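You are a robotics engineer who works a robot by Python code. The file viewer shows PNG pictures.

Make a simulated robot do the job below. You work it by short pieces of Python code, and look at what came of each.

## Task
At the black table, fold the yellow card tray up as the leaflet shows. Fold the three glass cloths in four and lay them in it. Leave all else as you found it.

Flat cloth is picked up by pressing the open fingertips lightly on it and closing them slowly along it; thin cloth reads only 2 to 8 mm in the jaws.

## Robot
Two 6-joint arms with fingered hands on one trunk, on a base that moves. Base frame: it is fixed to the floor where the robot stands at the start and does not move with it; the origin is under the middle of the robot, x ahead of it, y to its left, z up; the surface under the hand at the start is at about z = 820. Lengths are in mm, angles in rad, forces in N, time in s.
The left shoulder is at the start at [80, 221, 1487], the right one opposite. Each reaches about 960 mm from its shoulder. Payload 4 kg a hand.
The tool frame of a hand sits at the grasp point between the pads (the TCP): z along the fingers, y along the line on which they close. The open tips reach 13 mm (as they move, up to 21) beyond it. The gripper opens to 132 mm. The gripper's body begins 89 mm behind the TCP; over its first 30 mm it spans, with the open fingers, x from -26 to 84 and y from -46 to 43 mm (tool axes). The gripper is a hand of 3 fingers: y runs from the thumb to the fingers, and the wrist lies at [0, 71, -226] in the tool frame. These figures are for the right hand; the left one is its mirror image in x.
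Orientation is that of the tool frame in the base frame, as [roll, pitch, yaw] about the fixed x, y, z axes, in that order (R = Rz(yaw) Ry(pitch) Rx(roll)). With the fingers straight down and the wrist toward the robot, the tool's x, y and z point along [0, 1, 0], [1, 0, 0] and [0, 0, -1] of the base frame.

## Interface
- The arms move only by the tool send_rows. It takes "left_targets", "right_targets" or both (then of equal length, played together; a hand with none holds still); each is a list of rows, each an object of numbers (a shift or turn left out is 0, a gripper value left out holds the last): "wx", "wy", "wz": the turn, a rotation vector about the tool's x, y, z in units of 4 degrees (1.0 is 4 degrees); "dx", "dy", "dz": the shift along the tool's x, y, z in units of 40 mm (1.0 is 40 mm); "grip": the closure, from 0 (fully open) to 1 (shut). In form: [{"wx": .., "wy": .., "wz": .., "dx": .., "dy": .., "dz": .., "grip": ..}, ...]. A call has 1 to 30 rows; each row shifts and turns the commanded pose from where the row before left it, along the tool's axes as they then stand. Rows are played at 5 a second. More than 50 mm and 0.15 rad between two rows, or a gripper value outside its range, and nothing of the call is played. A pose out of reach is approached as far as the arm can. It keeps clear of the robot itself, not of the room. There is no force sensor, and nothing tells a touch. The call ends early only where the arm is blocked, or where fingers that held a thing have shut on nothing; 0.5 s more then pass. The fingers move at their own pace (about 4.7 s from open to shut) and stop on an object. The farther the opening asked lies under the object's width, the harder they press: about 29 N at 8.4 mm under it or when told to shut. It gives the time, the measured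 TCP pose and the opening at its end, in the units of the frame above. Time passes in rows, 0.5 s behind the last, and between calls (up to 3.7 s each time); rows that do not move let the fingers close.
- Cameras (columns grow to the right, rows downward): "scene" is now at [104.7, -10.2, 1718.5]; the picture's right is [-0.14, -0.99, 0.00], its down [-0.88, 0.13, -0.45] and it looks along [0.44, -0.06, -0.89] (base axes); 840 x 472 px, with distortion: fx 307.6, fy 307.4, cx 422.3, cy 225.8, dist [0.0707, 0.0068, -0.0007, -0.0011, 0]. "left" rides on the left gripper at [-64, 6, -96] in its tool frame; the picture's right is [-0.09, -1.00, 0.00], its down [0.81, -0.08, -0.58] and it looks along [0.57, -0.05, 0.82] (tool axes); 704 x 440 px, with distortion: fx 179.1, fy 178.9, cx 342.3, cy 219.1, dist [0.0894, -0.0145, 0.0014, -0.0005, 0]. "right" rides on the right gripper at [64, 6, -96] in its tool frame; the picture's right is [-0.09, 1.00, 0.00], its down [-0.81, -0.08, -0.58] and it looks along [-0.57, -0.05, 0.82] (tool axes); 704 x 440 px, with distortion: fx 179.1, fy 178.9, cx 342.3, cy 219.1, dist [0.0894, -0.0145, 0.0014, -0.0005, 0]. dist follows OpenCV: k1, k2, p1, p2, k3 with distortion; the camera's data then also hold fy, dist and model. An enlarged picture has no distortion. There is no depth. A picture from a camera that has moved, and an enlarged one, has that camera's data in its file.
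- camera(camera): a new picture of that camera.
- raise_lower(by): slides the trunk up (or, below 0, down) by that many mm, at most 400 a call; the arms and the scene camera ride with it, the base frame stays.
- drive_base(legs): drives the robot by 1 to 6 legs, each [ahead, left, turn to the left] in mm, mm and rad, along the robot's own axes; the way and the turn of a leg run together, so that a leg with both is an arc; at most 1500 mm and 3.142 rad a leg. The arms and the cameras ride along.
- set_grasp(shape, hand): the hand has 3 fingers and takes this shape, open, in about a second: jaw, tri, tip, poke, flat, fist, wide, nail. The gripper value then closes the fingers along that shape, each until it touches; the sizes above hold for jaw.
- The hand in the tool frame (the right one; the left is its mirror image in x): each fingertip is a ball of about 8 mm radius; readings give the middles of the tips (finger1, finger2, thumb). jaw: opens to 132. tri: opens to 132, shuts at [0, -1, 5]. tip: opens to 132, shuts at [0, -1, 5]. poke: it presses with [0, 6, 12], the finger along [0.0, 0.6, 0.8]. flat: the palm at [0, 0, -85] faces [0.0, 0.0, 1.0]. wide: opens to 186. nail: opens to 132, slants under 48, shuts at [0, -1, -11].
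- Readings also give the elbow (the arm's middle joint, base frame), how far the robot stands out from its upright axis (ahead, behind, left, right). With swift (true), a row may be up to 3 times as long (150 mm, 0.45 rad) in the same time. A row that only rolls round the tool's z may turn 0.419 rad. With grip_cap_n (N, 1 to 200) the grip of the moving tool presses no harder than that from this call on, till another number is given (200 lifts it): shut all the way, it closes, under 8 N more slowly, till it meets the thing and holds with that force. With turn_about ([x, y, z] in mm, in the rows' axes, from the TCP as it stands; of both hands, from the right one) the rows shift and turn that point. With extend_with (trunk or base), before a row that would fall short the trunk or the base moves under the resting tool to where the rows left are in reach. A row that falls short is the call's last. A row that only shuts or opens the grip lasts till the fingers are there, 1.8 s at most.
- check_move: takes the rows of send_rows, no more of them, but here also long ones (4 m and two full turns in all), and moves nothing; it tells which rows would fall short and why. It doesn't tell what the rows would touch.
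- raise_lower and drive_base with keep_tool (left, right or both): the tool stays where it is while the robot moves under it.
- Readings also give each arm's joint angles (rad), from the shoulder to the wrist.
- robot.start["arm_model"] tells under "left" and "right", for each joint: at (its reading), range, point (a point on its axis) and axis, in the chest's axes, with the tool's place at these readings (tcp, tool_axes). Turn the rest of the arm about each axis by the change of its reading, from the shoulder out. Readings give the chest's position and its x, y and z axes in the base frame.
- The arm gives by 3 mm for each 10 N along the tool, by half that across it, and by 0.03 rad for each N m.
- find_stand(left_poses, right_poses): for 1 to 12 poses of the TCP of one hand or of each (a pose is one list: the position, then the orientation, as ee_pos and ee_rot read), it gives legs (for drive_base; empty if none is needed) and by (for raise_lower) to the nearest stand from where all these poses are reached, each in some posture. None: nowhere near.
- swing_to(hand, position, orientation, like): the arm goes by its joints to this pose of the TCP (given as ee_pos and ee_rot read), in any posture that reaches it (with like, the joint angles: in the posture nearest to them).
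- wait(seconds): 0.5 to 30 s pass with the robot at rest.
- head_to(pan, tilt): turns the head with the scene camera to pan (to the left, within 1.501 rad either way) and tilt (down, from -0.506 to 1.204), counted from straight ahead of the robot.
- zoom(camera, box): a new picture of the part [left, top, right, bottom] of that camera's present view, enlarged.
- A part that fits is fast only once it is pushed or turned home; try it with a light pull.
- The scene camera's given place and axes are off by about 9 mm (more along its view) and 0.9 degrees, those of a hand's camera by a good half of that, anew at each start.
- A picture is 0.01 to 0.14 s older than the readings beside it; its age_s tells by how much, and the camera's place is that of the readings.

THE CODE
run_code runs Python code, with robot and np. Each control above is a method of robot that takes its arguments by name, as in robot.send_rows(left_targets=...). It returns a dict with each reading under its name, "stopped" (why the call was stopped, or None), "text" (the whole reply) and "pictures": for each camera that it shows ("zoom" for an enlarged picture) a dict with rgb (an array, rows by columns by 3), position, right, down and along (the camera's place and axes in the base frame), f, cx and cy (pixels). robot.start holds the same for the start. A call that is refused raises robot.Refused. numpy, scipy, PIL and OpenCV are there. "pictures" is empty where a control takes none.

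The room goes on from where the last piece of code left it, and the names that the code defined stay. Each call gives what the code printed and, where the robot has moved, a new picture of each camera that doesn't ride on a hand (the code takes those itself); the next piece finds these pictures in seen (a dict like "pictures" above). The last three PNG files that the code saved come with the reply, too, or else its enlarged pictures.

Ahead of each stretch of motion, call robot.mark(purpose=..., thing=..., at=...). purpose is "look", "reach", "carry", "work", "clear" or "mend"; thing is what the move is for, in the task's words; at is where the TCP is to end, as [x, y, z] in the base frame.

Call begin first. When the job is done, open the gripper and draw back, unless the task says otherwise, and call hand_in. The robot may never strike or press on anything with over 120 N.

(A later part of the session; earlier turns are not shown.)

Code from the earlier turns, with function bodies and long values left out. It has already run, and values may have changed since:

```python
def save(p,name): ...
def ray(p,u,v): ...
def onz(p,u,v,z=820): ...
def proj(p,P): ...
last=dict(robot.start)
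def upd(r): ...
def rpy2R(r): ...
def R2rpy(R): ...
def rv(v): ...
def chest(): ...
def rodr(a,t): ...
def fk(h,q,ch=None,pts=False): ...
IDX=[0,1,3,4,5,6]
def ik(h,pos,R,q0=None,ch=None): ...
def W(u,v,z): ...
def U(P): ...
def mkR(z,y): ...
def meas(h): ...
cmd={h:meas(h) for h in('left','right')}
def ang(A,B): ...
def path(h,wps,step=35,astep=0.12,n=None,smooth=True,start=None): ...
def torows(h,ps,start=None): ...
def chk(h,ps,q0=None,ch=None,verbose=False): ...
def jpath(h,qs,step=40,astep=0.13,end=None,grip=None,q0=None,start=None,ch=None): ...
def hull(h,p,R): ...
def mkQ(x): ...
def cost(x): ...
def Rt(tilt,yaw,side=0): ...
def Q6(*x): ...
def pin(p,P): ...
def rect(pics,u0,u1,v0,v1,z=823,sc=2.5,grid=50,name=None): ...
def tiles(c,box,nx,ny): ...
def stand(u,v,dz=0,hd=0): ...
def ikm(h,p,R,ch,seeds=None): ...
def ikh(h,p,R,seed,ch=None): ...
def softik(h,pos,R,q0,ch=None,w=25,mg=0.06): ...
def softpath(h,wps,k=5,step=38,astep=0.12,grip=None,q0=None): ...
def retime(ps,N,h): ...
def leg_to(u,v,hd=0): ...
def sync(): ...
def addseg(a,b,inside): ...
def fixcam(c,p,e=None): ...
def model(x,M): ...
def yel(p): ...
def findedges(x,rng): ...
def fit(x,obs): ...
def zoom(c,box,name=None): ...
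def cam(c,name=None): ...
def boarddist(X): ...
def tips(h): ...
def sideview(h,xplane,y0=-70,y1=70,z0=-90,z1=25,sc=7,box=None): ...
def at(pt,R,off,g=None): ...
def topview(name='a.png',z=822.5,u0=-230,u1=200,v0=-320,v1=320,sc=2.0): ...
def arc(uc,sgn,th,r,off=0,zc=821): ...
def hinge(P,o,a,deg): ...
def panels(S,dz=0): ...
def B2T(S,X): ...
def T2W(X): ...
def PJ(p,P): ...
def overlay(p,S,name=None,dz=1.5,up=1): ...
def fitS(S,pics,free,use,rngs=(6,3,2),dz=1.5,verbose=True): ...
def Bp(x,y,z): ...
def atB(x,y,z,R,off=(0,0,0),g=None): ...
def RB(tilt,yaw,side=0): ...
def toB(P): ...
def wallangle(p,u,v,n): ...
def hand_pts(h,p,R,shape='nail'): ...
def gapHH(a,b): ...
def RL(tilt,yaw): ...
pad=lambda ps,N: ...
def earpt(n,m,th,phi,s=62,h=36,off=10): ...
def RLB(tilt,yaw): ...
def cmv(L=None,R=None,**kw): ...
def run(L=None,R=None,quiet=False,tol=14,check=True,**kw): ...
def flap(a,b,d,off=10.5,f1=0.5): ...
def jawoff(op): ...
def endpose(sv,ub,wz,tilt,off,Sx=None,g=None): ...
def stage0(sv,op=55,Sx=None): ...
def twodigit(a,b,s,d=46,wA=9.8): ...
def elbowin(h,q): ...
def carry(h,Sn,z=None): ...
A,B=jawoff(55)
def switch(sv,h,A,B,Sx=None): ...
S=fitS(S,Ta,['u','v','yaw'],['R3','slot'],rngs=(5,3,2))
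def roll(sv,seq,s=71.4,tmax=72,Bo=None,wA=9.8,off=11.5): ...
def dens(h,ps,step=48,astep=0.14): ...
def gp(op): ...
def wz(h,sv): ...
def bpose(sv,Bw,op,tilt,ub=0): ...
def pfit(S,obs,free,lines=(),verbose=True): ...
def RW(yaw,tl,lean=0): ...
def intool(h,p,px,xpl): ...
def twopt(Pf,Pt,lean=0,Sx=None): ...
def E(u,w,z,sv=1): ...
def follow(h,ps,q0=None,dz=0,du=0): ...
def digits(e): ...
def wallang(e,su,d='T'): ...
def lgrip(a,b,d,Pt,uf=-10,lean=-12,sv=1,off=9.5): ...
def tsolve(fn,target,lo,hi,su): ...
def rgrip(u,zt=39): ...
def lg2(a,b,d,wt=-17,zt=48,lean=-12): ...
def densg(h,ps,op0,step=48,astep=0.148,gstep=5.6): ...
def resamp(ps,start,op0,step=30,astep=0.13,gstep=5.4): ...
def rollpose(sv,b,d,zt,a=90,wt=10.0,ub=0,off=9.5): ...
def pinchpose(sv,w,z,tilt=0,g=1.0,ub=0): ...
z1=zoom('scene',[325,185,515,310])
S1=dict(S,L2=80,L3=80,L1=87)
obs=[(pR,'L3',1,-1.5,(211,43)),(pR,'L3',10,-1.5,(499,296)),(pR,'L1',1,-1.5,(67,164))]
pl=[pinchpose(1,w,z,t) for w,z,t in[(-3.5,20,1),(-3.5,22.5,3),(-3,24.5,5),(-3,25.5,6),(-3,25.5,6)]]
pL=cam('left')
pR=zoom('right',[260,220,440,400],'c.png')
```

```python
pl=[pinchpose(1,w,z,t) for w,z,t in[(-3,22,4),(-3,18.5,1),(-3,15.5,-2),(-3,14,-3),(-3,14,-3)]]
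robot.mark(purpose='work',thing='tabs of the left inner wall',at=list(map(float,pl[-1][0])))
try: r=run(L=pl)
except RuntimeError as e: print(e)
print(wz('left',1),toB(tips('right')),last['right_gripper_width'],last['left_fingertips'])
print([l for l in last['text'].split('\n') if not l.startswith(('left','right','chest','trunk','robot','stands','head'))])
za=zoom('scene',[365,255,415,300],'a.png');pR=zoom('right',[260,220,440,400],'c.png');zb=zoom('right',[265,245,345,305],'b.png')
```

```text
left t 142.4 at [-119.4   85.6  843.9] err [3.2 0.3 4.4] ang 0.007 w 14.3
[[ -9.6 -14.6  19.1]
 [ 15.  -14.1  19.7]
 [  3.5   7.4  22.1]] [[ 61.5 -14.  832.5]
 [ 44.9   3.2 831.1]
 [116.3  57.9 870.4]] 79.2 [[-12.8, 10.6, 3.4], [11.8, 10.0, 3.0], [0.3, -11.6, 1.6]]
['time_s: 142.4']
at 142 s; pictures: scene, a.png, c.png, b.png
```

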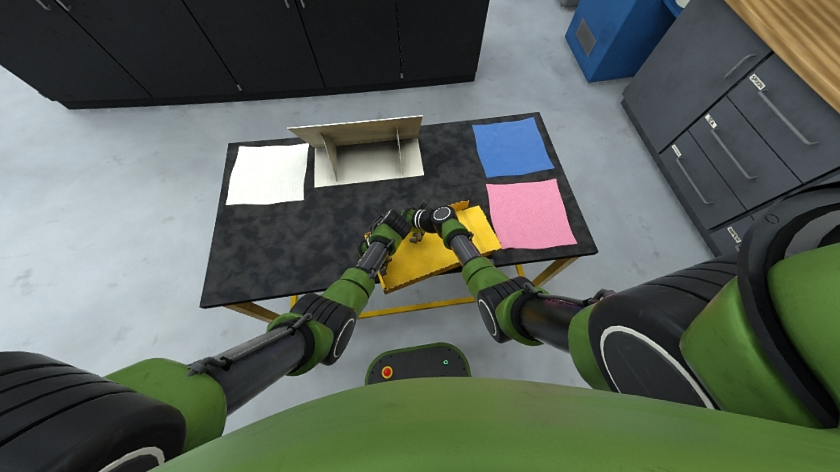

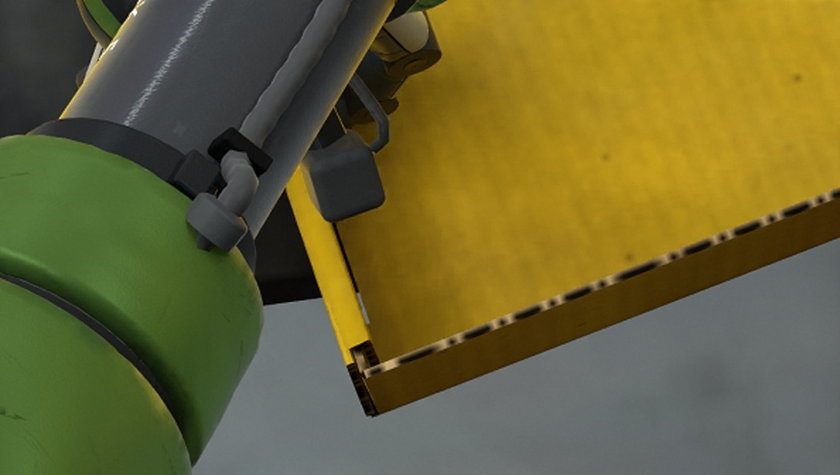

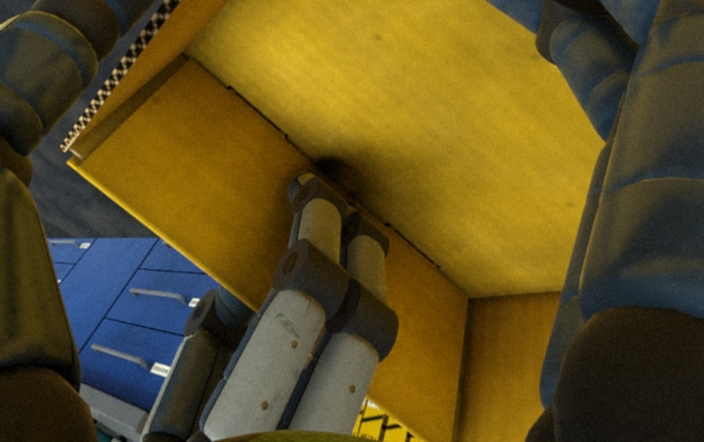

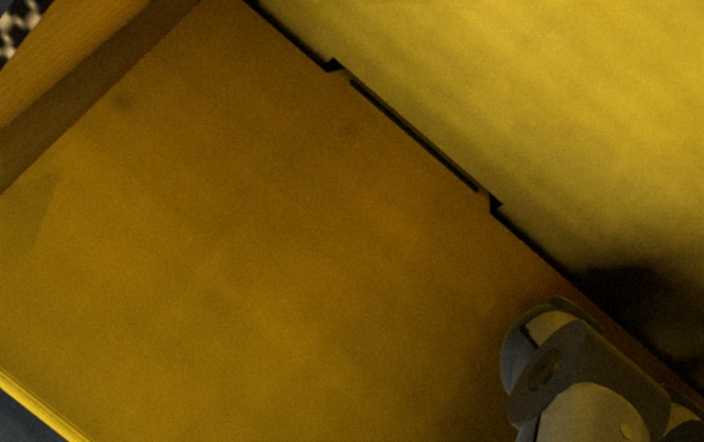

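```python
zb0=zb
pl=[pinchpose(1,w,z,t) for w,z,t in[(-3,12,-4),(-3,10,-5),(-3,9,-5)]]
print(gapHH(hand_pts('right',*meas('right'),'jaw'),hand_pts('left',pl[-1][0],pl[-1][1],'jaw')))
try: r=run(L=pl)
except RuntimeError as e: print(e)
print(wz('left',1),toB(tips('right')),last['right_gripper_width'],last['left_fingertips'])
za=zoom('scene',[365,255,415,300],'a.png');pR=zoom('right',[260,220,440,400],'c.png');zb=zoom('right',[265,245,345,305],'b.png')
```

```text
14.22127681840378
left t 143.6 at [-119.2   85.1  842.9] err [ 3.4 -0.   8.5] ang 0.004 w 15.2
[[ -8.7 -13.6  19.7]
 [ 15.3 -12.8  18.9]
 [  3.6   7.   21.5]] [[ 60.8 -14.5 831.9]
 [ 45.1   3.5 832.2]
 [115.4  57.5 870. ]] 77.9 [[-12.0, 9.0, 1.6], [12.0, 8.3, 2.5], [0.3, -11.6, 1.6]]
at 144 s; pictures: scene, a.png, c.png, b.png
```

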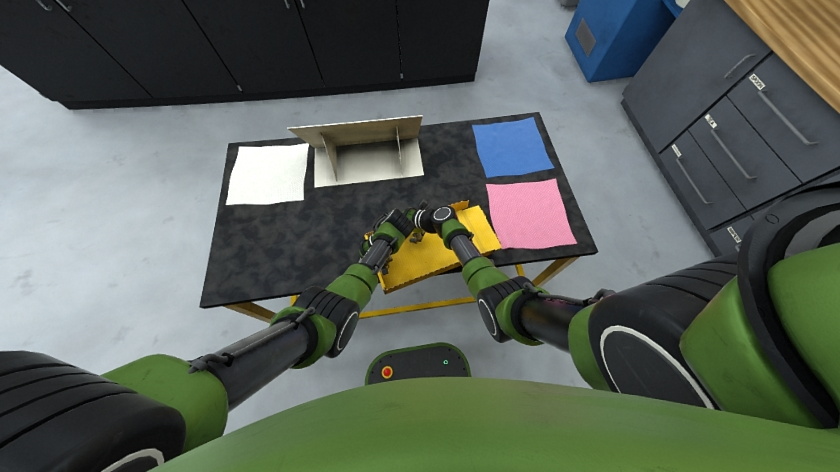

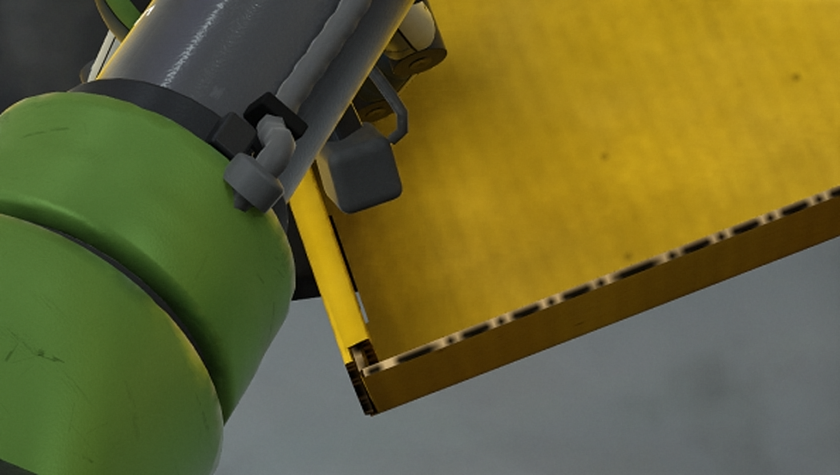

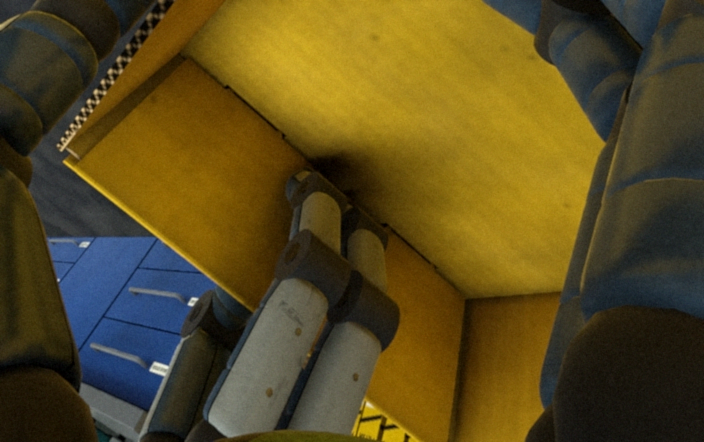

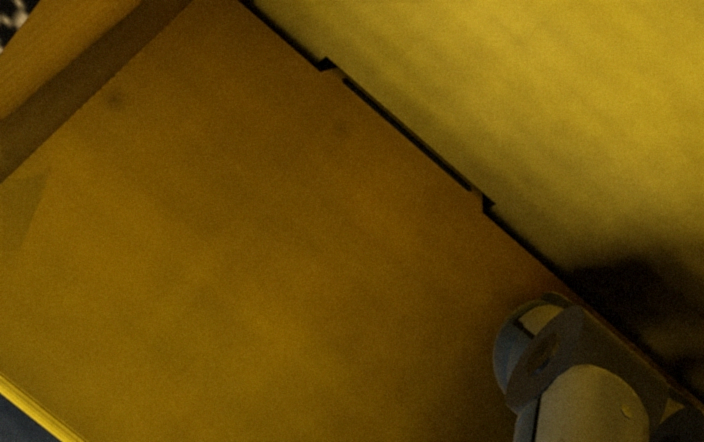

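```python
pl=[pinchpose(1,-3,17,-1,g=1.0),pinchpose(1,-3,19,0,g=gp(50))]+[pinchpose(1,-3,z,0,g=gp(50)) for z in(19,19,20,24,32,45)]
robot.mark(purpose='clear',thing='left end wall of the yellow card tray',at=list(map(float,pl[-1][0])))
try: r=run(L=pl)
except RuntimeError as e: print(e)
print(wz('left',1),toB(tips('right')),last['right_gripper_width'],last['left_fingertips'])
za=zoom('scene',[365,255,415,300],'a.png');pR=zoom('right',[260,220,440,400],'c.png');zb=zoom('right',[265,245,345,305],'b.png')
```

```text
left t 146.5 at [-121.    86.1  870.6] err [1.7 0.5 0.1] ang 0.002 w 49.5
[[-10.5 -35.9  45.5]
 [ 13.7 -36.4  44. ]
 [  2.   29.2  46.3]] [[ 60.8 -13.8 832.3]
 [ 43.7   2.5 833.3]
 [115.8  56.8 869.6]] 79.0 [[-12.2, 32.5, 4.3], [12.0, 33.0, 5.8], [0.3, -32.6, 3.5]]
at 146 s; pictures: scene, a.png, c.png, b.png
```

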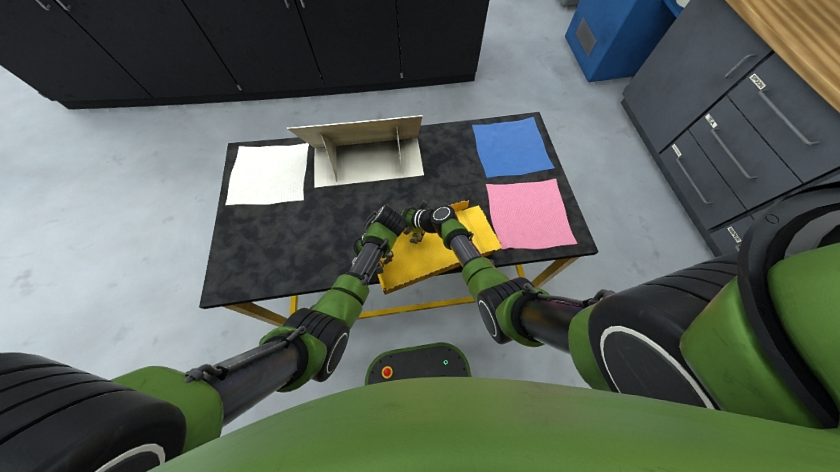

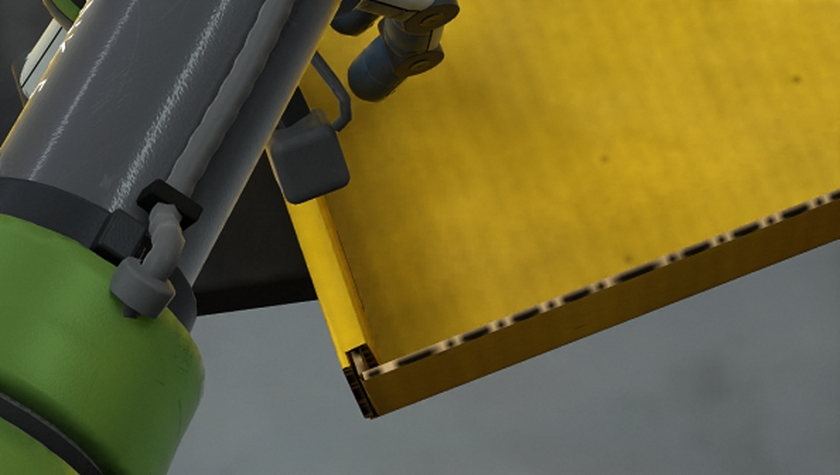

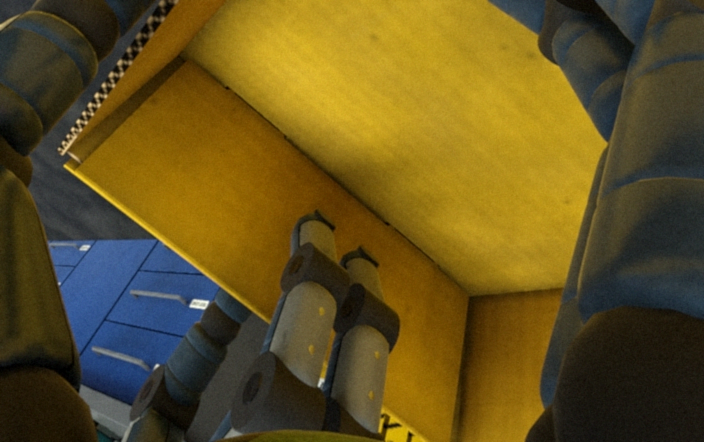

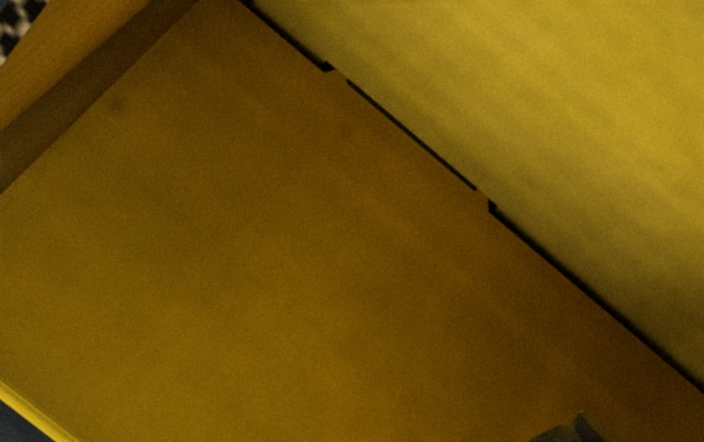

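```python
def toppose(sv,w,z,ub=5,op=132): 
    e=endpose(sv,ub,(w,z),0,jawoff(op)[1]);return (e[0],e[1],0.0)
ops=[55,61,66,72,78,83,89,95,100,106,112,118,124,130,132,132]
ws=[-38,-38,-36,-32,-27,-22,-17,-13,-10,-8,-7,-6,-5.5,-5.5,-5.5,-5.5]
zs=[56,70,82,88,90,90,90,90,89,88,86,84,82,80,78,75]
pl=[toppose(1,w,z,op=o) for w,z,o in zip(ws,zs,ops)]+[toppose(1,-5.5,z) for z in(71,67,63.5,61,61)]
robot.mark(purpose='work',thing='top of the left inner wall',at=list(map(float,pl[-1][0])))
try: r=run(L=pl,tol=18)
except RuntimeError as e: print(e)
print(wz('left',1),last['left_fingertips'])
za=zoom('scene',[365,255,415,300],'a.png');pR=zoom('right',[260,220,440,400],'c.png');zb=zoom('right',[265,245,345,305],'b.png')
```

```text
left t 151.2 at [-132.6  157.1  893. ] err [2.  0.7 6.2] ang 0.039 w 130.7
[[ -4.9  -8.5  69.9]
 [ 18.9  -6.3  71.5]
 [  7.9 142.2  65.5]] [[-11.8, 76.8, 5.2], [12.0, 74.6, 3.6], [0.6, -74.0, 3.8]]
at 151 s; pictures: scene, a.png, c.png, b.png
```

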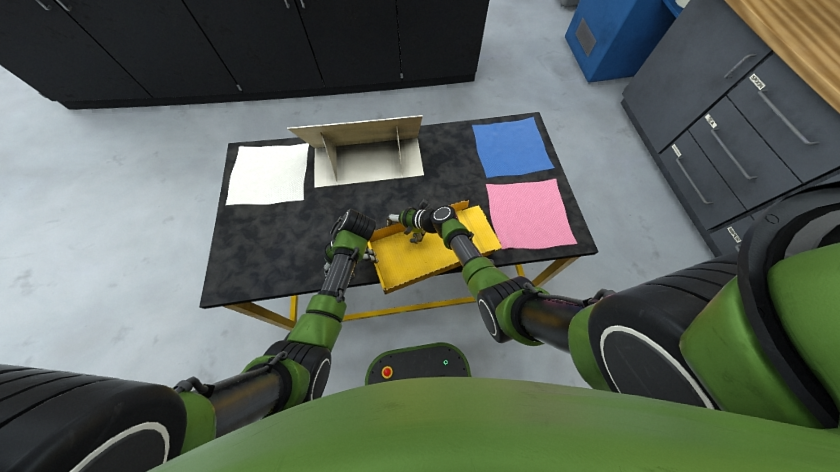

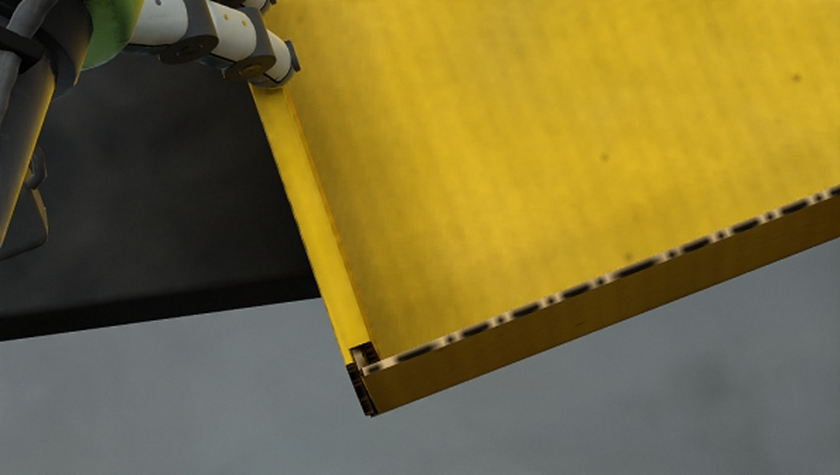

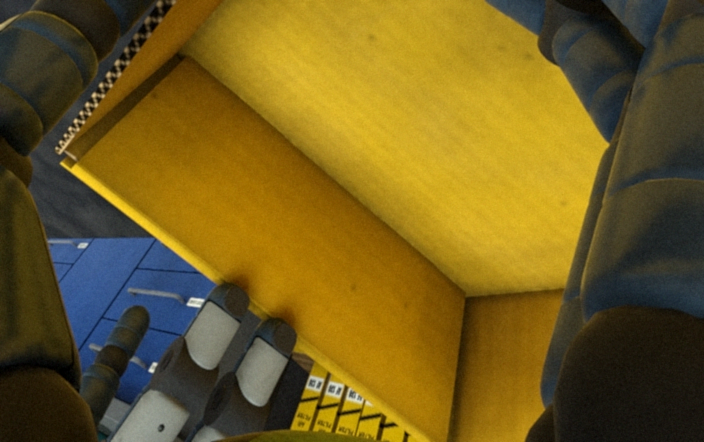

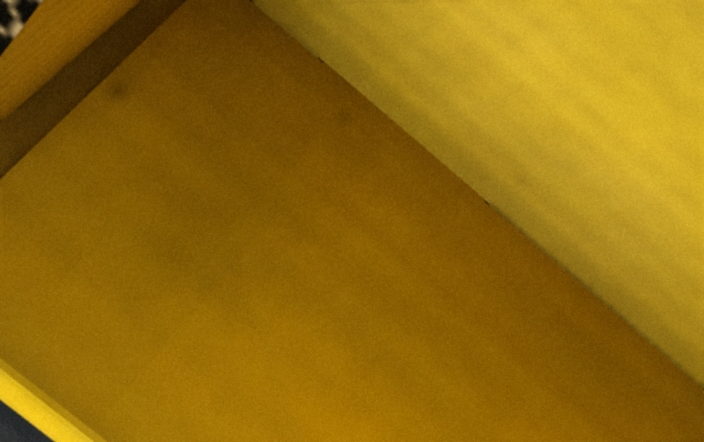

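```python
z1=zoom('scene',[325,185,515,310])
S1=fitS(S,[z1],['u','v','yaw'],['R1','R2','R3','slot1-1','slot-1-1'],rngs=(5,3,2))
overlay(z1,S1,'a.png')
Sn=dict(S1,u=-88,v=5,yaw=-5.5)
def hold(Sx,yaw,z,c=(5,72)):
    return at(tuple(B2T(Sx,[c[0],c[1],0])[0][:2])+(z,),RL(0,yaw+Sx['yaw']),(0,0,0),0.0)
for yaw in(-130,-140,-150):
    for Sx in(S1,Sn):
        q,w,mm=follow('left',path('left',[hold(Sx,yaw,830)],step=60,astep=0.2));print(yaw,'err %.1f'%w,mm.round(2),q[IDX].round(2),elbowin('left',q).round(0))
for pt in[(115,-205,40),(37,-160,40),(66,-90,40),(-66,-90,40),(-115,-205,40),(-75,-270,-12)]:
    P=B2T(Sn,pt)[0];e=at(P,RL(45,90+Sn['yaw']),A);q=ikh('right',e[0],e[1],(0,0,1.6,0,-1.6,-1.5));print(elbowin('right',q))
```

```text
fit n 30 med 0.15 {'u': -87.2, 'v': -57.0, 'yaw': 13.4}
-130 err 0.0 [1.2 1.3 0.7 2.2 0.3 1.9] [-0.6  0.3  0.8 -0.7 -1.3 -1.1] 98.0
-130 err 0.0 [1.4 1.3 0.9 2.1 0.3 1.5] [-0.5  0.2  1.  -0.8 -1.1 -1.5] 54.0
-140 err 0.0 [1.2 1.3 0.8 2.1 0.3 1.7] [-0.6  0.3  0.8 -0.7 -1.2 -1.3] 88.0
-140 err 0.0 [1.4 1.2 1.  2.1 0.3 1.3] [-0.5  0.2  1.  -0.8 -1.  -1.7] 47.0
-150 err 0.0 [1.2 1.3 0.9 2.1 0.3 1.6] [-0.6  0.2  0.9 -0.8 -1.1 -1.4] 78.0
-150 err 0.0 [1.4 1.2 1.  2.1 0.3 1.1] [-0.5  0.1  1.1 -0.7 -0.9 -1.9] 40.0
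right [   9.  -187.8  889.6] [0.16, 0.43, 0.78, 0.09, -1.22, -1.66] err 0.0 margin 0.75
-30.041066956513085
right [ -64.4 -135.5  889.6] [0.06, 0.15, 1.18, 0.09, -1.34, -1.55] err 0.0 margin 0.67
-5.794692750140504
right [-28.8 -68.6 889.6] [-0.09, 0.27, 1.02, 0.09, -1.28, -1.4] err 0.0 margin 0.72
12.572339149835125
right [-160.2  -55.9  889.6] [-0.17, -0.1, 1.48, 0.09, -1.36, -1.32] err 0.0 margin 0.65
0.054693355998340694
right [-220.  -165.7  889.6] [0.21, -0.26, 1.62, 0.09, -1.38, -1.69] err 0.0 margin 0.63
11.760847208652939
right [-186.4 -234.3  837.6] [0.4, -0.07, 1.28, 0.09, -1.24, -1.89] err 0.0 margin 0.76
-5.46078334632338
at 151 s; pictures: a.png
```

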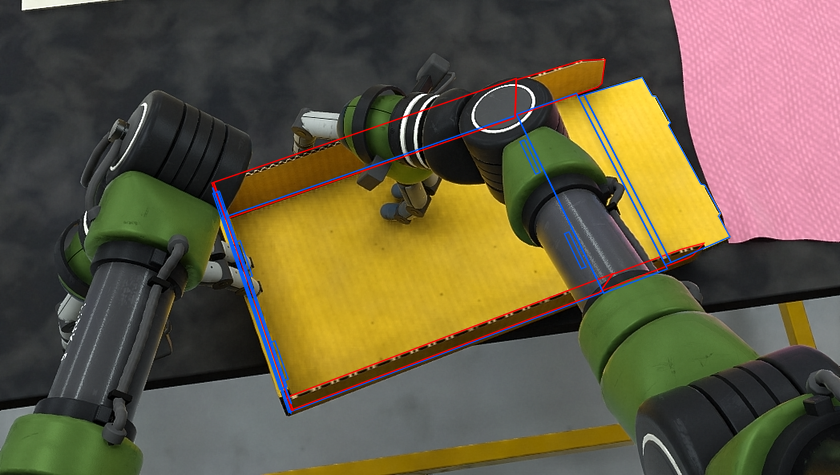

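```python
S.update(S1);S.update(L1=90,L2=90,L3=90,N=85,F=85)
Sn=dict(S,u=-89,v=5,yaw=-6.5)
Re=lambda Sx,t=45:RL(t,90+Sx['yaw'])
def th(Sx,u,v,z,t=45): return at(B2T(Sx,[u,v,z])[0],Re(Sx,t),A,gp(55))
# right
p0,R0=cmd['right']
r1=[(p0+[0,0,14],R0,gp(90)),(p0+[0,0,40]+(W(3,0,0)-W(0,0,0)),R0,gp(90)),(p0+[0,0,75],R0,gp(85))]
qa=follow('right',r1)[0]
eE=th(Sn,135,-208,92)
qE=ikh('right',eE[0],eE[1],(0.16,0.43,0.78,0.09,-1.22,-1.66))
em=at((-20,-150,985),Rt(28,-20),(0,0,0));qm=ikh('right',em[0],em[1],(0,0.2,1.3,0.3,-1.6,0.3))
r2=jpath('right',[qm,qE],step=45,astep=0.146,end=eE,grip=gp(55),q0=qa,start=r1[-1][:2])
pr=r1+r2
# left
p0,R0=cmd['left']
h0=hold(S,-140,905);h1=hold(S,-140,838);h2=hold(S,-140,831.3)
l1=[(p0+[0,0,14],R0,0.0),(p0+[0,0,30],R0,0.0)];l1+=[l1[-1]]*2
l2=path('left',[(h0[0]+[0,0,8],h0[1]),h1[:2]],step=34,astep=0.14,start=l1[-1][:2])+[h2,h2]
l3=path('left',[hold(Sn,-140,831.3)[:2]],n=9,start=h2[:2])
pl=l1+l2+l3
print(len(pl),len(pr));N=max(len(pl),len(pr))
for i,(a,b) in enumerate(zip(pad(pl,N),pad(pr,N))):
    Ha=hand_pts('left',a[0],a[1],'jaw');Hb=hand_pts('right',b[0],b[1],'jaw')
    D=digits((a[0],a[1],0.0))
    print(i,'gap %.0f'%gapHH(Ha,Hb),'R low %.0f'%(Hb[0][:,2]-Hb[1]).min(),'board %.0f'%(boarddist(Hb[0])-Hb[1]).min(),U(b[0]).round(0),D['T'][0][0].round(0),D['F1'][0][0].round(0))
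print(cmv(pl,pr))
```

```text
right [  24.1 -194.7  941.6] [0.17, 0.4, 0.99, 0.09, -1.4, -1.63] err 0.0 margin 0.61
right [ -20. -150.  985.] [-0.1, 0.13, 1.56, 0.25, -1.84, 0.45] err 0.0 margin 0.17
24 29
0 gap 107 R low 817 board 268 [-18. -12. 860.] [  3. 293. 896.] [ -9. 145. 896.]
1 gap 110 R low 843 board 254 [-15. -12. 886.] [  3. 293. 912.] [ -9. 145. 912.]
2 gap 96 R low 878 board 244 [-18. -12. 921.] [  3. 293. 912.] [ -9. 145. 912.]
3 gap 88 R low 885 board 240 [-20. -16. 926.] [  3. 293. 912.] [ -9. 145. 912.]
4 gap 60 R low 893 board 238 [-23. -22. 931.] [ 13. 256. 912.] [-18. 110. 912.]
5 gap 38 R low 902 board 238 [-25. -31. 935.] [ 23. 221. 912.] [-26.  81. 912.]
6 gap 17 R low 911 board 239 [-27. -40. 939.] [ 33. 190. 912.] [-35.  58. 911.]
7 gap 1 R low 920 board 242 [-29. -52. 943.] [ 42. 164. 911.] [-43.  41. 911.]
8 gap -5 R low 931 board 245 [-30. -65. 948.] [ 50. 142. 910.] [-50.  32. 910.]
9 gap -2 R low 932 board 250 [-31. -79. 952.] [ 58. 126. 909.] [-56.  30. 909.]
10 gap 5 R low 931 board 255 [-32. -93. 957.] [ 62. 120. 905.] [-59.  34. 905.]
11 gap -5 R low 931 board 262 [ -33. -108.  962.] [ 62. 120. 876.] [-59.  34. 875.]
12 gap -10 R low 932 board 258 [ -33. -123.  967.] [ 62. 120. 834.] [-59.  34. 833.]
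13 gap -0 R low 934 board 250 [ -32. -135.  973.] [ 62. 120. 827.] [-59.  34. 826.]
14 gap 10 R low 936 board 241 [ -29. -145.  978.] [ 62. 120. 827.] [-59.  34. 826.]
15 gap 28 R low 938 board 231 [ -24. -150.  983.] [ 68. 124. 827.] [-57.  42. 826.]
16 gap 41 R low 940 board 219 [ -16. -149.  987.] [ 74. 128. 827.] [-54.  51. 826.]
17 gap 45 R low 940 board 210 [  -8. -148.  989.] [ 80. 131. 827.] [-51.  60. 826.]
18 gap 52 R low 940 board 203 [  -2. -146.  990.] [ 85. 135. 827.] [-48.  68. 826.]
19 gap 61 R low 938 board 198 [   4. -145.  990.] [ 91. 139. 827.] [-45.  77. 826.]
20 gap 73 R low 935 board 193 [   9. -145.  989.] [ 96. 142. 827.] [-42.  86. 826.]
21 gap 88 R low 931 board 191 [  13. -146.  986.] [102. 146. 827.] [-38.  95. 826.]
22 gap 106 R low 926 board 192 [  16. -148.  983.] [107. 149. 827.] [-35. 104. 826.]
23 gap 127 R low 920 board 194 [  19. -151.  978.] [112. 152. 827.] [-32. 113. 826.]
24 gap 143 R low 913 board 199 [  21. -156.  973.] [112. 152. 827.] [-32. 113. 826.]
25 gap 160 R low 905 board 205 [  22. -163.  967.] [112. 152. 827.] [-32. 113. 826.]
26 gap 167 R low 896 board 214 [  23. -171.  960.] [112. 152. 827.] [-32. 113. 826.]
27 gap 168 R low 887 board 224 [  24. -182.  951.] [112. 152. 827.] [-32. 113. 826.]
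28 gap 173 R low 877 board 235 [  24. -195.  942.] [112. 152. 827.] [-32. 113. 826.]
(True, 'every row is in reach')
at 151 s; pictures: scene
```

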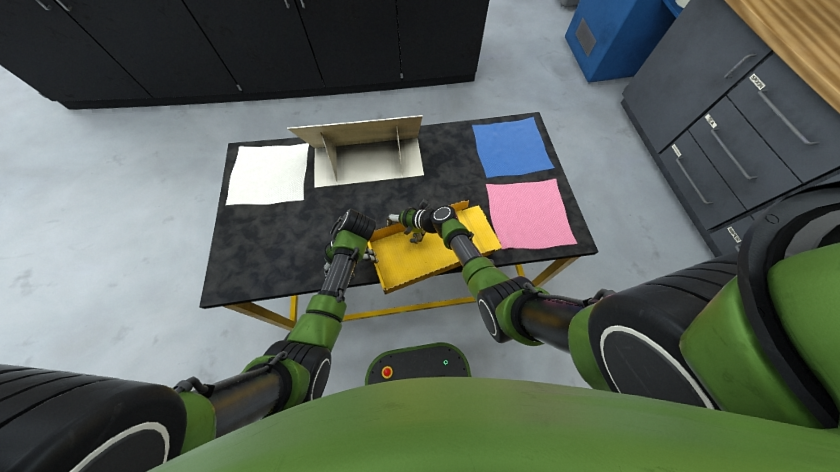

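```python
p0,R0=cmd['right']
r1=[(p0+[0,0,14],R0,gp(90)),(p0+[0,0,42]+(W(3,0,0)-W(0,0,0)),R0,gp(90)),(p0+[0,0,78]+(W(2,-6,0)-W(0,0,0)),R0,gp(85))]
qa=follow('right',r1)[0]
e1=at((-20,-150,945),RL(-5,-95),(0,0,0));q1=ik('right',e1[0],e1[1],qa)[0]
em=at((-10,-225,975),Rt(28,-20),(0,0,0));qm=ikh('right',em[0],em[1],(0,0.2,1.3,0.3,-1.6,0.3))
r2=jpath('right',[q1,qm,qE],step=45,astep=0.147,end=eE,grip=gp(55),q0=qa,start=r1[-1][:2])
pr=r1+r2
pl=l1+[l1[-1]]*2+l2+l3
N=max(len(pl),len(pr));G=[];Lo=[]
for i,(a,b) in enumerate(zip(pad(pl,N),pad(pr,N))):
    Ha=hand_pts('left',a[0],a[1],'jaw');Hb=hand_pts('right',b[0],b[1],'jaw');G.append(round(gapHH(Ha,Hb)));Lo.append(round((Hb[0][:,2]-Hb[1]).min()))
print(len(pl),len(pr),G,Lo);ok,t=cmv(pl,pr);print(ok,t)
if ok and min(G)>20:
    robot.mark(purpose='carry',thing='yellow card tray',at=list(map(float,pl[-1][0])))
    run(L=pl,R=pr)
    z1=zoom('scene',[315,180,525,320]);pL=cam('left');pR=cam('right')
    S1=fitS(Sn,[z1],['u','v','yaw'],['R1','R2','R3','slot1-1','slot-1-1'],rngs=(10,5,3,2))
    overlay(z1,S1,'a.png');overlay(pL,S1,'b.png',up=1.5);overlay(pR,S1,'c.png',up=1.5)
```

```text
right [ -10. -225.  975.] [0.07, 0.15, 1.5, 0.22, -1.85, 0.27] err 0.0 margin 0.16
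26 29 [107, 111, 99, 116, 138, 160, 141, 119, 106, 97, 93, 94, 98, 91, 90, 91, 84, 84, 87, 92, 100, 110, 123, 139, 157, 177, 175, 172, 173] [817, 845, 881, 896, 910, 921, 924, 926, 922, 919, 919, 920, 922, 924, 927, 929, 929, 929, 927, 925, 922, 919, 914, 909, 904, 898, 891, 884, 877]
True every row is in reach
left t 158.6 at [-72.5  73.7 834.2] err [ 3.4 -2.3  2.9] ang 0.007 w 131.8
right t 158.6 at [  24.4 -194.4  940.8] err [ 0.3  0.3 -0.8] ang 0.002 w 54.8
fit n 46 med 0.28 {'u': -87.6, 'v': 3.7, 'yaw': -4.9}
at 159 s; pictures: scene, a.png, b.png, c.png
```

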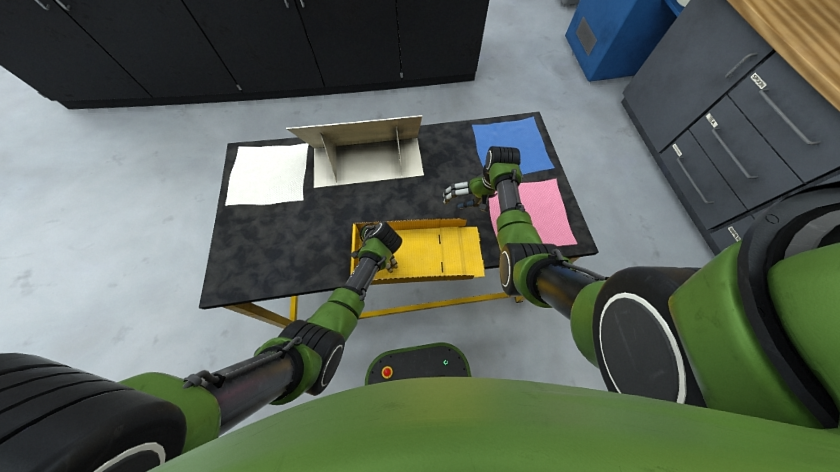

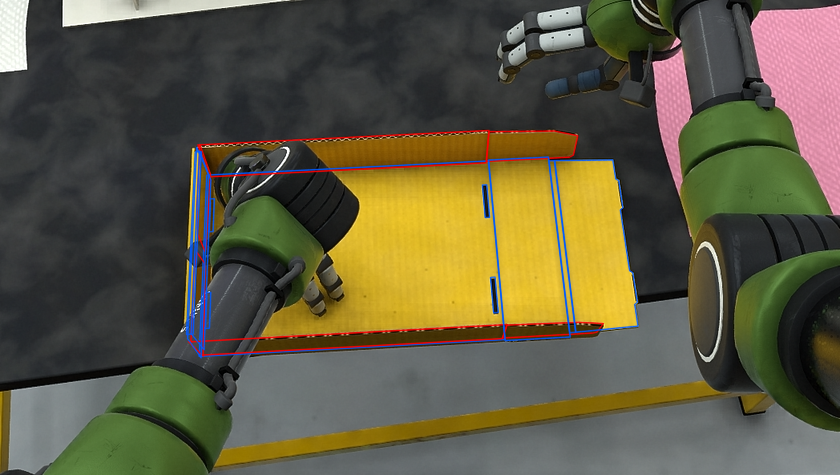

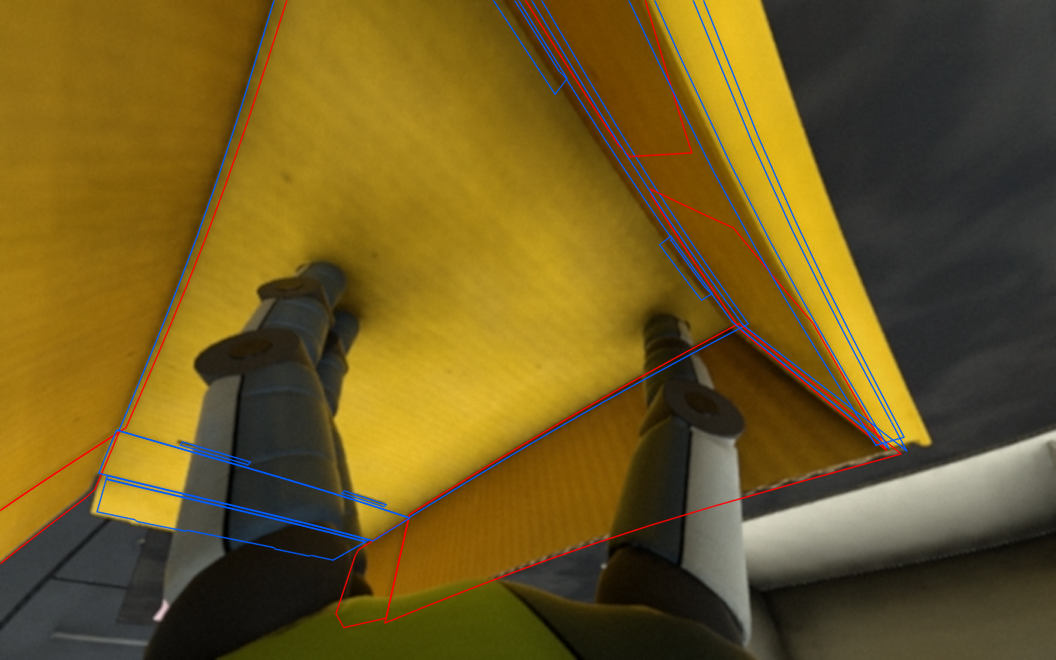

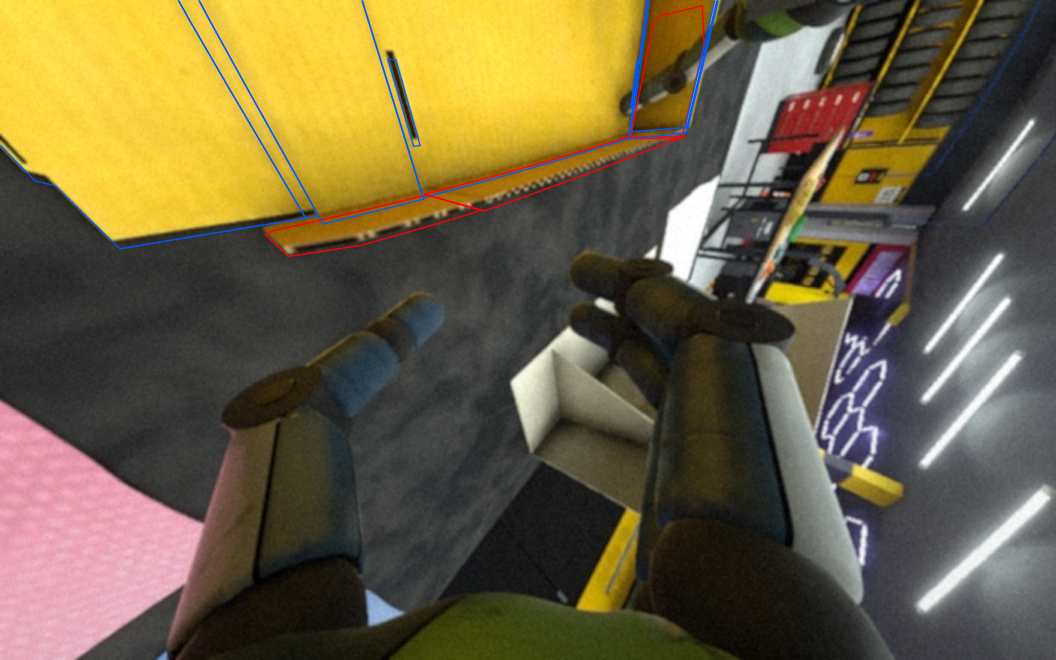

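```python
S.update(S1)
zoom('left',[340,0,520,240],'c.png')
def earball(su,phi,s=62,z=40,off=10):
    f=np.radians(phi);return (su*(100.5-s*np.sin(f)+off*np.cos(f)),-145.5-s*np.cos(f)-off*np.sin(f),z)
def earsweep(su): return [th(S,*earball(su,f)) for f in(-12,5,28,52,76,100,122,142,155,162,162)]
far=earsweep(1);near=earsweep(-1)
pr=path('right',[th(S,128,-207,60),far[0]],step=30)+far[1:]
pr+=path('right',[th(S,58,-98,66),th(S,30,-125,88),th(S,-85,-195,90),th(S,-126,-207,72),near[0]],step=36,start=pr[-1][:2])+near[1:]
pr+=path('right',[th(S,-58,-98,66),th(S,-52,-125,88),th(S,-66,-250,80,50),th(S,-76,-305,30,55)],step=38,start=pr[-1][:2])
hp=(cmd['left'][0]-[0,0,3.6],cmd['left'][1],None)
Hl=hand_pts('left',*meas('left'),'jaw')
print(len(pr),min(gapHH(Hl,hand_pts('right',e[0],e[1],'jaw')) for e in pr))
ok,t=cmv([hp],pr);print(ok,t)
if ok:
    n1=len(path('right',[th(S,128,-207,60),far[0]],step=30))+10
    robot.mark(purpose='work',thing='right ears of the yellow card tray',at=list(map(float,near[-1][0])))
    run(L=[hp],R=pr)
    S.update(FR=88,NR=88)
    z1=zoom('scene',[315,180,525,320]);pR=cam('right')
    S1=fitS(S,[z1],['u','v','yaw'],['R1','R2','R3','slot1-1','slot-1-1'],rngs=(5,3,2))
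    overlay(z1,S1,'a.png');overlay(pR,S1,'b.png',up=1.5)
```

```text
39 30.883281751324567
True every row is in reach
left t 166.0 at [-71.7  73.9 834. ] err [ 4.2 -2.   6.3] ang 0.006 w 132.0
right t 166.0 at [-164.6  -56.8  888.6] err [ 0.2  0.5 -1. ] ang 0.004 w 54.3
left t 168.4 at [-71.8  73.8 834. ] err [ 4.1 -2.2  6.3] ang 0.005 w 132.0
right t 168.4 at [-188.  -276.4  881.9] err [-0.4  0.4 -1.1] ang 0.009 w 55.4
fit n 58 med 0.28 {'u': -88.5, 'v': 3.8, 'yaw': -4.8}
at 168 s; pictures: scene, c.png, a.png, b.png
```

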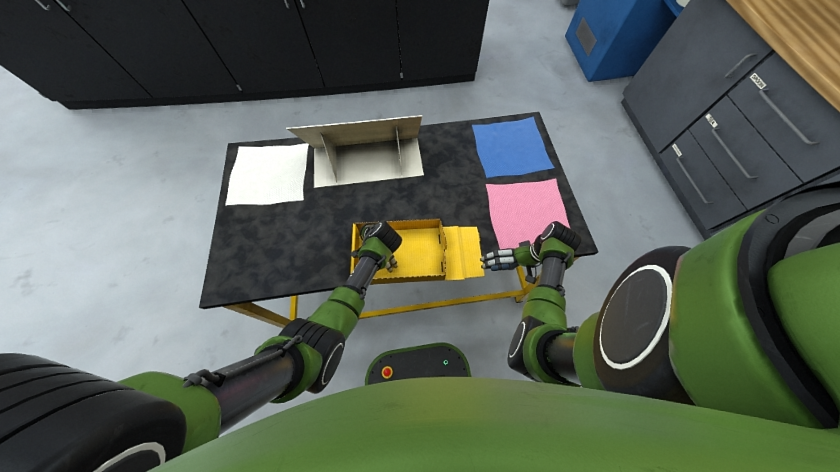

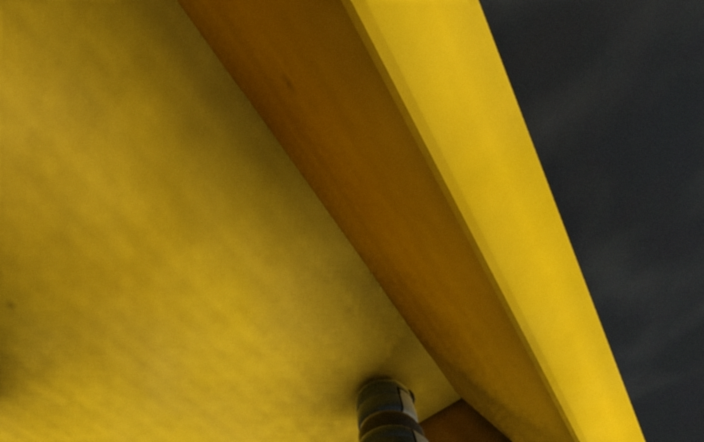

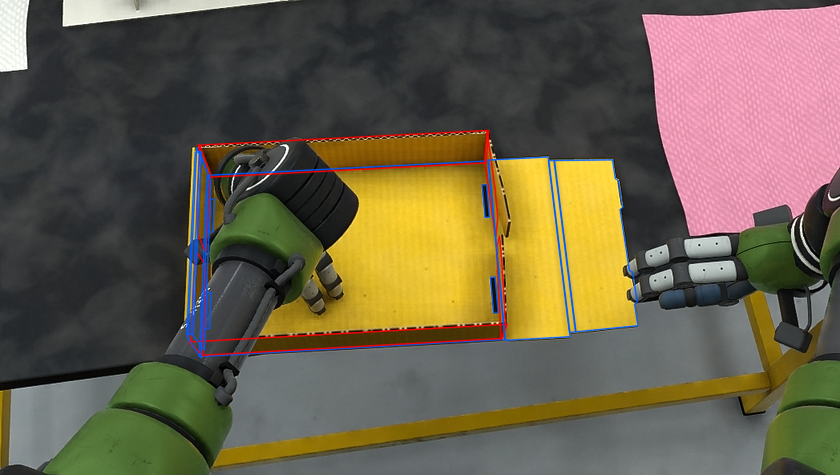

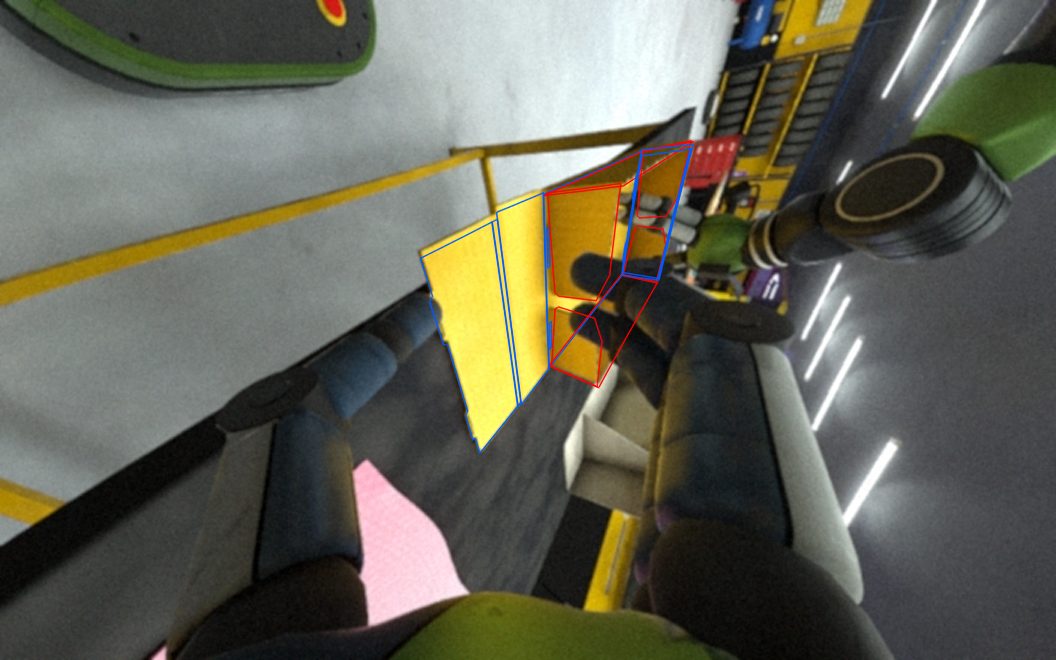

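```python
S.update(S1)
g55=gp(55)
ps=[endpose(-1,-79,(w,z),55,A,None,g55) for w,z in[(158,8),(153,-11),(136,-12),(121,-12)]]
for a,b in[(5,0),(12,0),(22,0),(33,0),(44,0),(55,0),(66,0),(77,0),(86,4),(90,14),(90,22)]:
    ps.append(endpose(-1,-78,flap(a,b,np.interp(a,[0,60],[51,47])),55,A,None,g55))
ps+=[ps[-1]]
for a,b,o in[(86,8,10.5),(74,3,10.5),(61,0,11),(50,0,12),(40,0,13)]:
    ps.append(endpose(-1,-74,flap(a,b,47,off=o),55,A,None,g55))
ps+=path('right',[endpose(-1,-66,(100,120),56,B,None,g55),endpose(-1,-55,(126,100),58,B,None,g55)],start=ps[-1][:2],step=26)
ps=dens('right',ps)
print(len(ps),min(gapHH(Hl,hand_pts('right',e[0],e[1],'jaw')) for e in ps))
ok,t=cmv(None,ps);print(ok,t)
if ok:
    robot.mark(purpose='work',thing='right end wall of the yellow card tray',at=list(map(float,ps[14][0])))
    run(R=ps)
    z1=zoom('scene',[315,180,525,320]);pR=cam('right')
    S1=fitS(S,[z1],['u','v','yaw'],['slot1-1','slot-1-1','N'],rngs=(5,3,2))
    S1.update(R1=44,R2=1,R3=1)
    overlay(z1,S1,'a.png');overlay(pR,S1,'b.png',up=1.5)
```

```text
25 40.473130526188825
True every row is in reach
right t 174.0 at [-168.  -287.2  893. ] err [ 0.1  0.4 -0.6] ang 0.004 w 55.4
fit n 26 med 0.16 {'u': -89.7, 'v': 4.0, 'yaw': -4.8}
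at 174 s; pictures: scene, a.png, b.png
```

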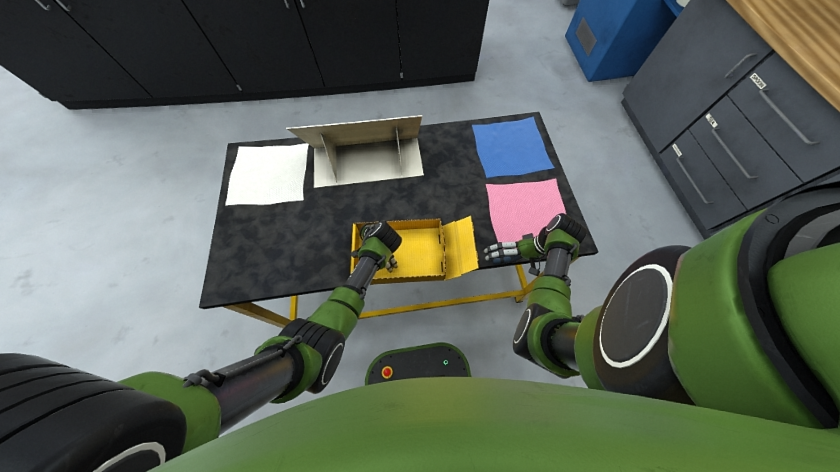

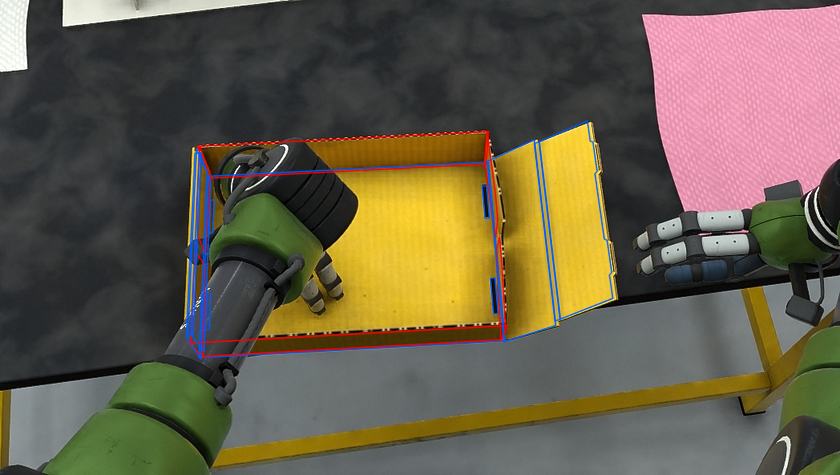

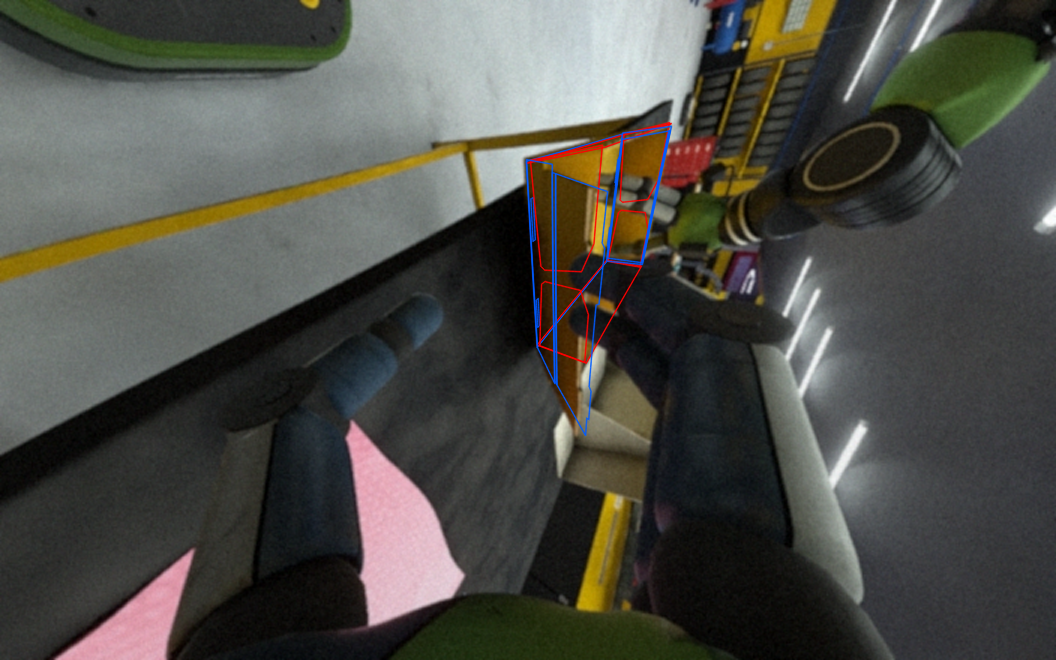

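```python
S.update(S1)
def rp(Pf,Pt,ub=0): return twopt(E(ub,Pf[0],Pf[1],-1),E(ub,Pt[0],Pt[1],-1),0)
def rt(Pf,t,op,ub=0): return rp(Pf,(Pf[0]+(op+16.4)*np.cos(np.radians(t)),Pf[1]-(op+16.4)*np.sin(np.radians(t))),ub)
raw=[rt((121,82),57,55,-42),rt((106,75),56,55,-24),rt(flap(47,1,52),57,55,-10),rt(flap(57,3,50),60,55,-3),rt(flap(68,7,48),62,55),rt(flap(79,13,47),63,58),rt(flap(87,22,46),62,62),
     rp(flap(90,35,46,9.5),(24,42)),rp(flap(90,48,45,9.5),(19,36)),rp(flap(90,62,45,9.5),(15,30)),rp(flap(90,76,45,9.5),(13,27)),rp(flap(90,91,45,9.5),(11.5,25))]
ps=resamp(raw,cmd['right'],55,step=19,astep=0.11)
print(len(ps),[round(132*(1-e[2])) for e in ps],min(gapHH(Hl,hand_pts('right',e[0],e[1],'jaw')) for e in ps),min(digits(e)['T'][0][0,2] for e in ps))
e=rollpose(-1,180,48,17);print('end gap',gapHH(Hl,hand_pts('right',e[0],e[1],'jaw')))
ok,t=cmv(None,ps);print(ok,t)
if ok:
    robot.mark(purpose='work',thing='right inner wall of the yellow card tray',at=list(map(float,ps[-1][0])))
    run(R=ps,grip_cap_n=200)
    print(wz('right',-1))
    S.update(R1=90,R2=45,R3=44,FR=90,NR=90)
    z1=zoom('scene',[315,180,525,320]);pR=cam('right');pL=zoom('left',[40,230,320,400])
    overlay(z1,S,'a.png');overlay(pR,S,'b.png',up=1.5);overlay(pL,S,'c.png')
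```

```text
13 [55, 55, 55, 55, 55, 55, 56, 58, 62, 67, 70, 68, 63] 86.05781667031683 839.1241520359603
end gap -22.06236095859667
True every row is in reach
right t 177.3 at [-100.5 -127.2  876.2] err [0.2 0.2 0.5] ang 0.003 w 60.3
[[-12.6 -50.4  76.8]
 [ 11.6 -50.6  78.4]
 [ -0.4   9.8  28.2]]
at 177 s; pictures: scene, a.png, b.png, c.png
```

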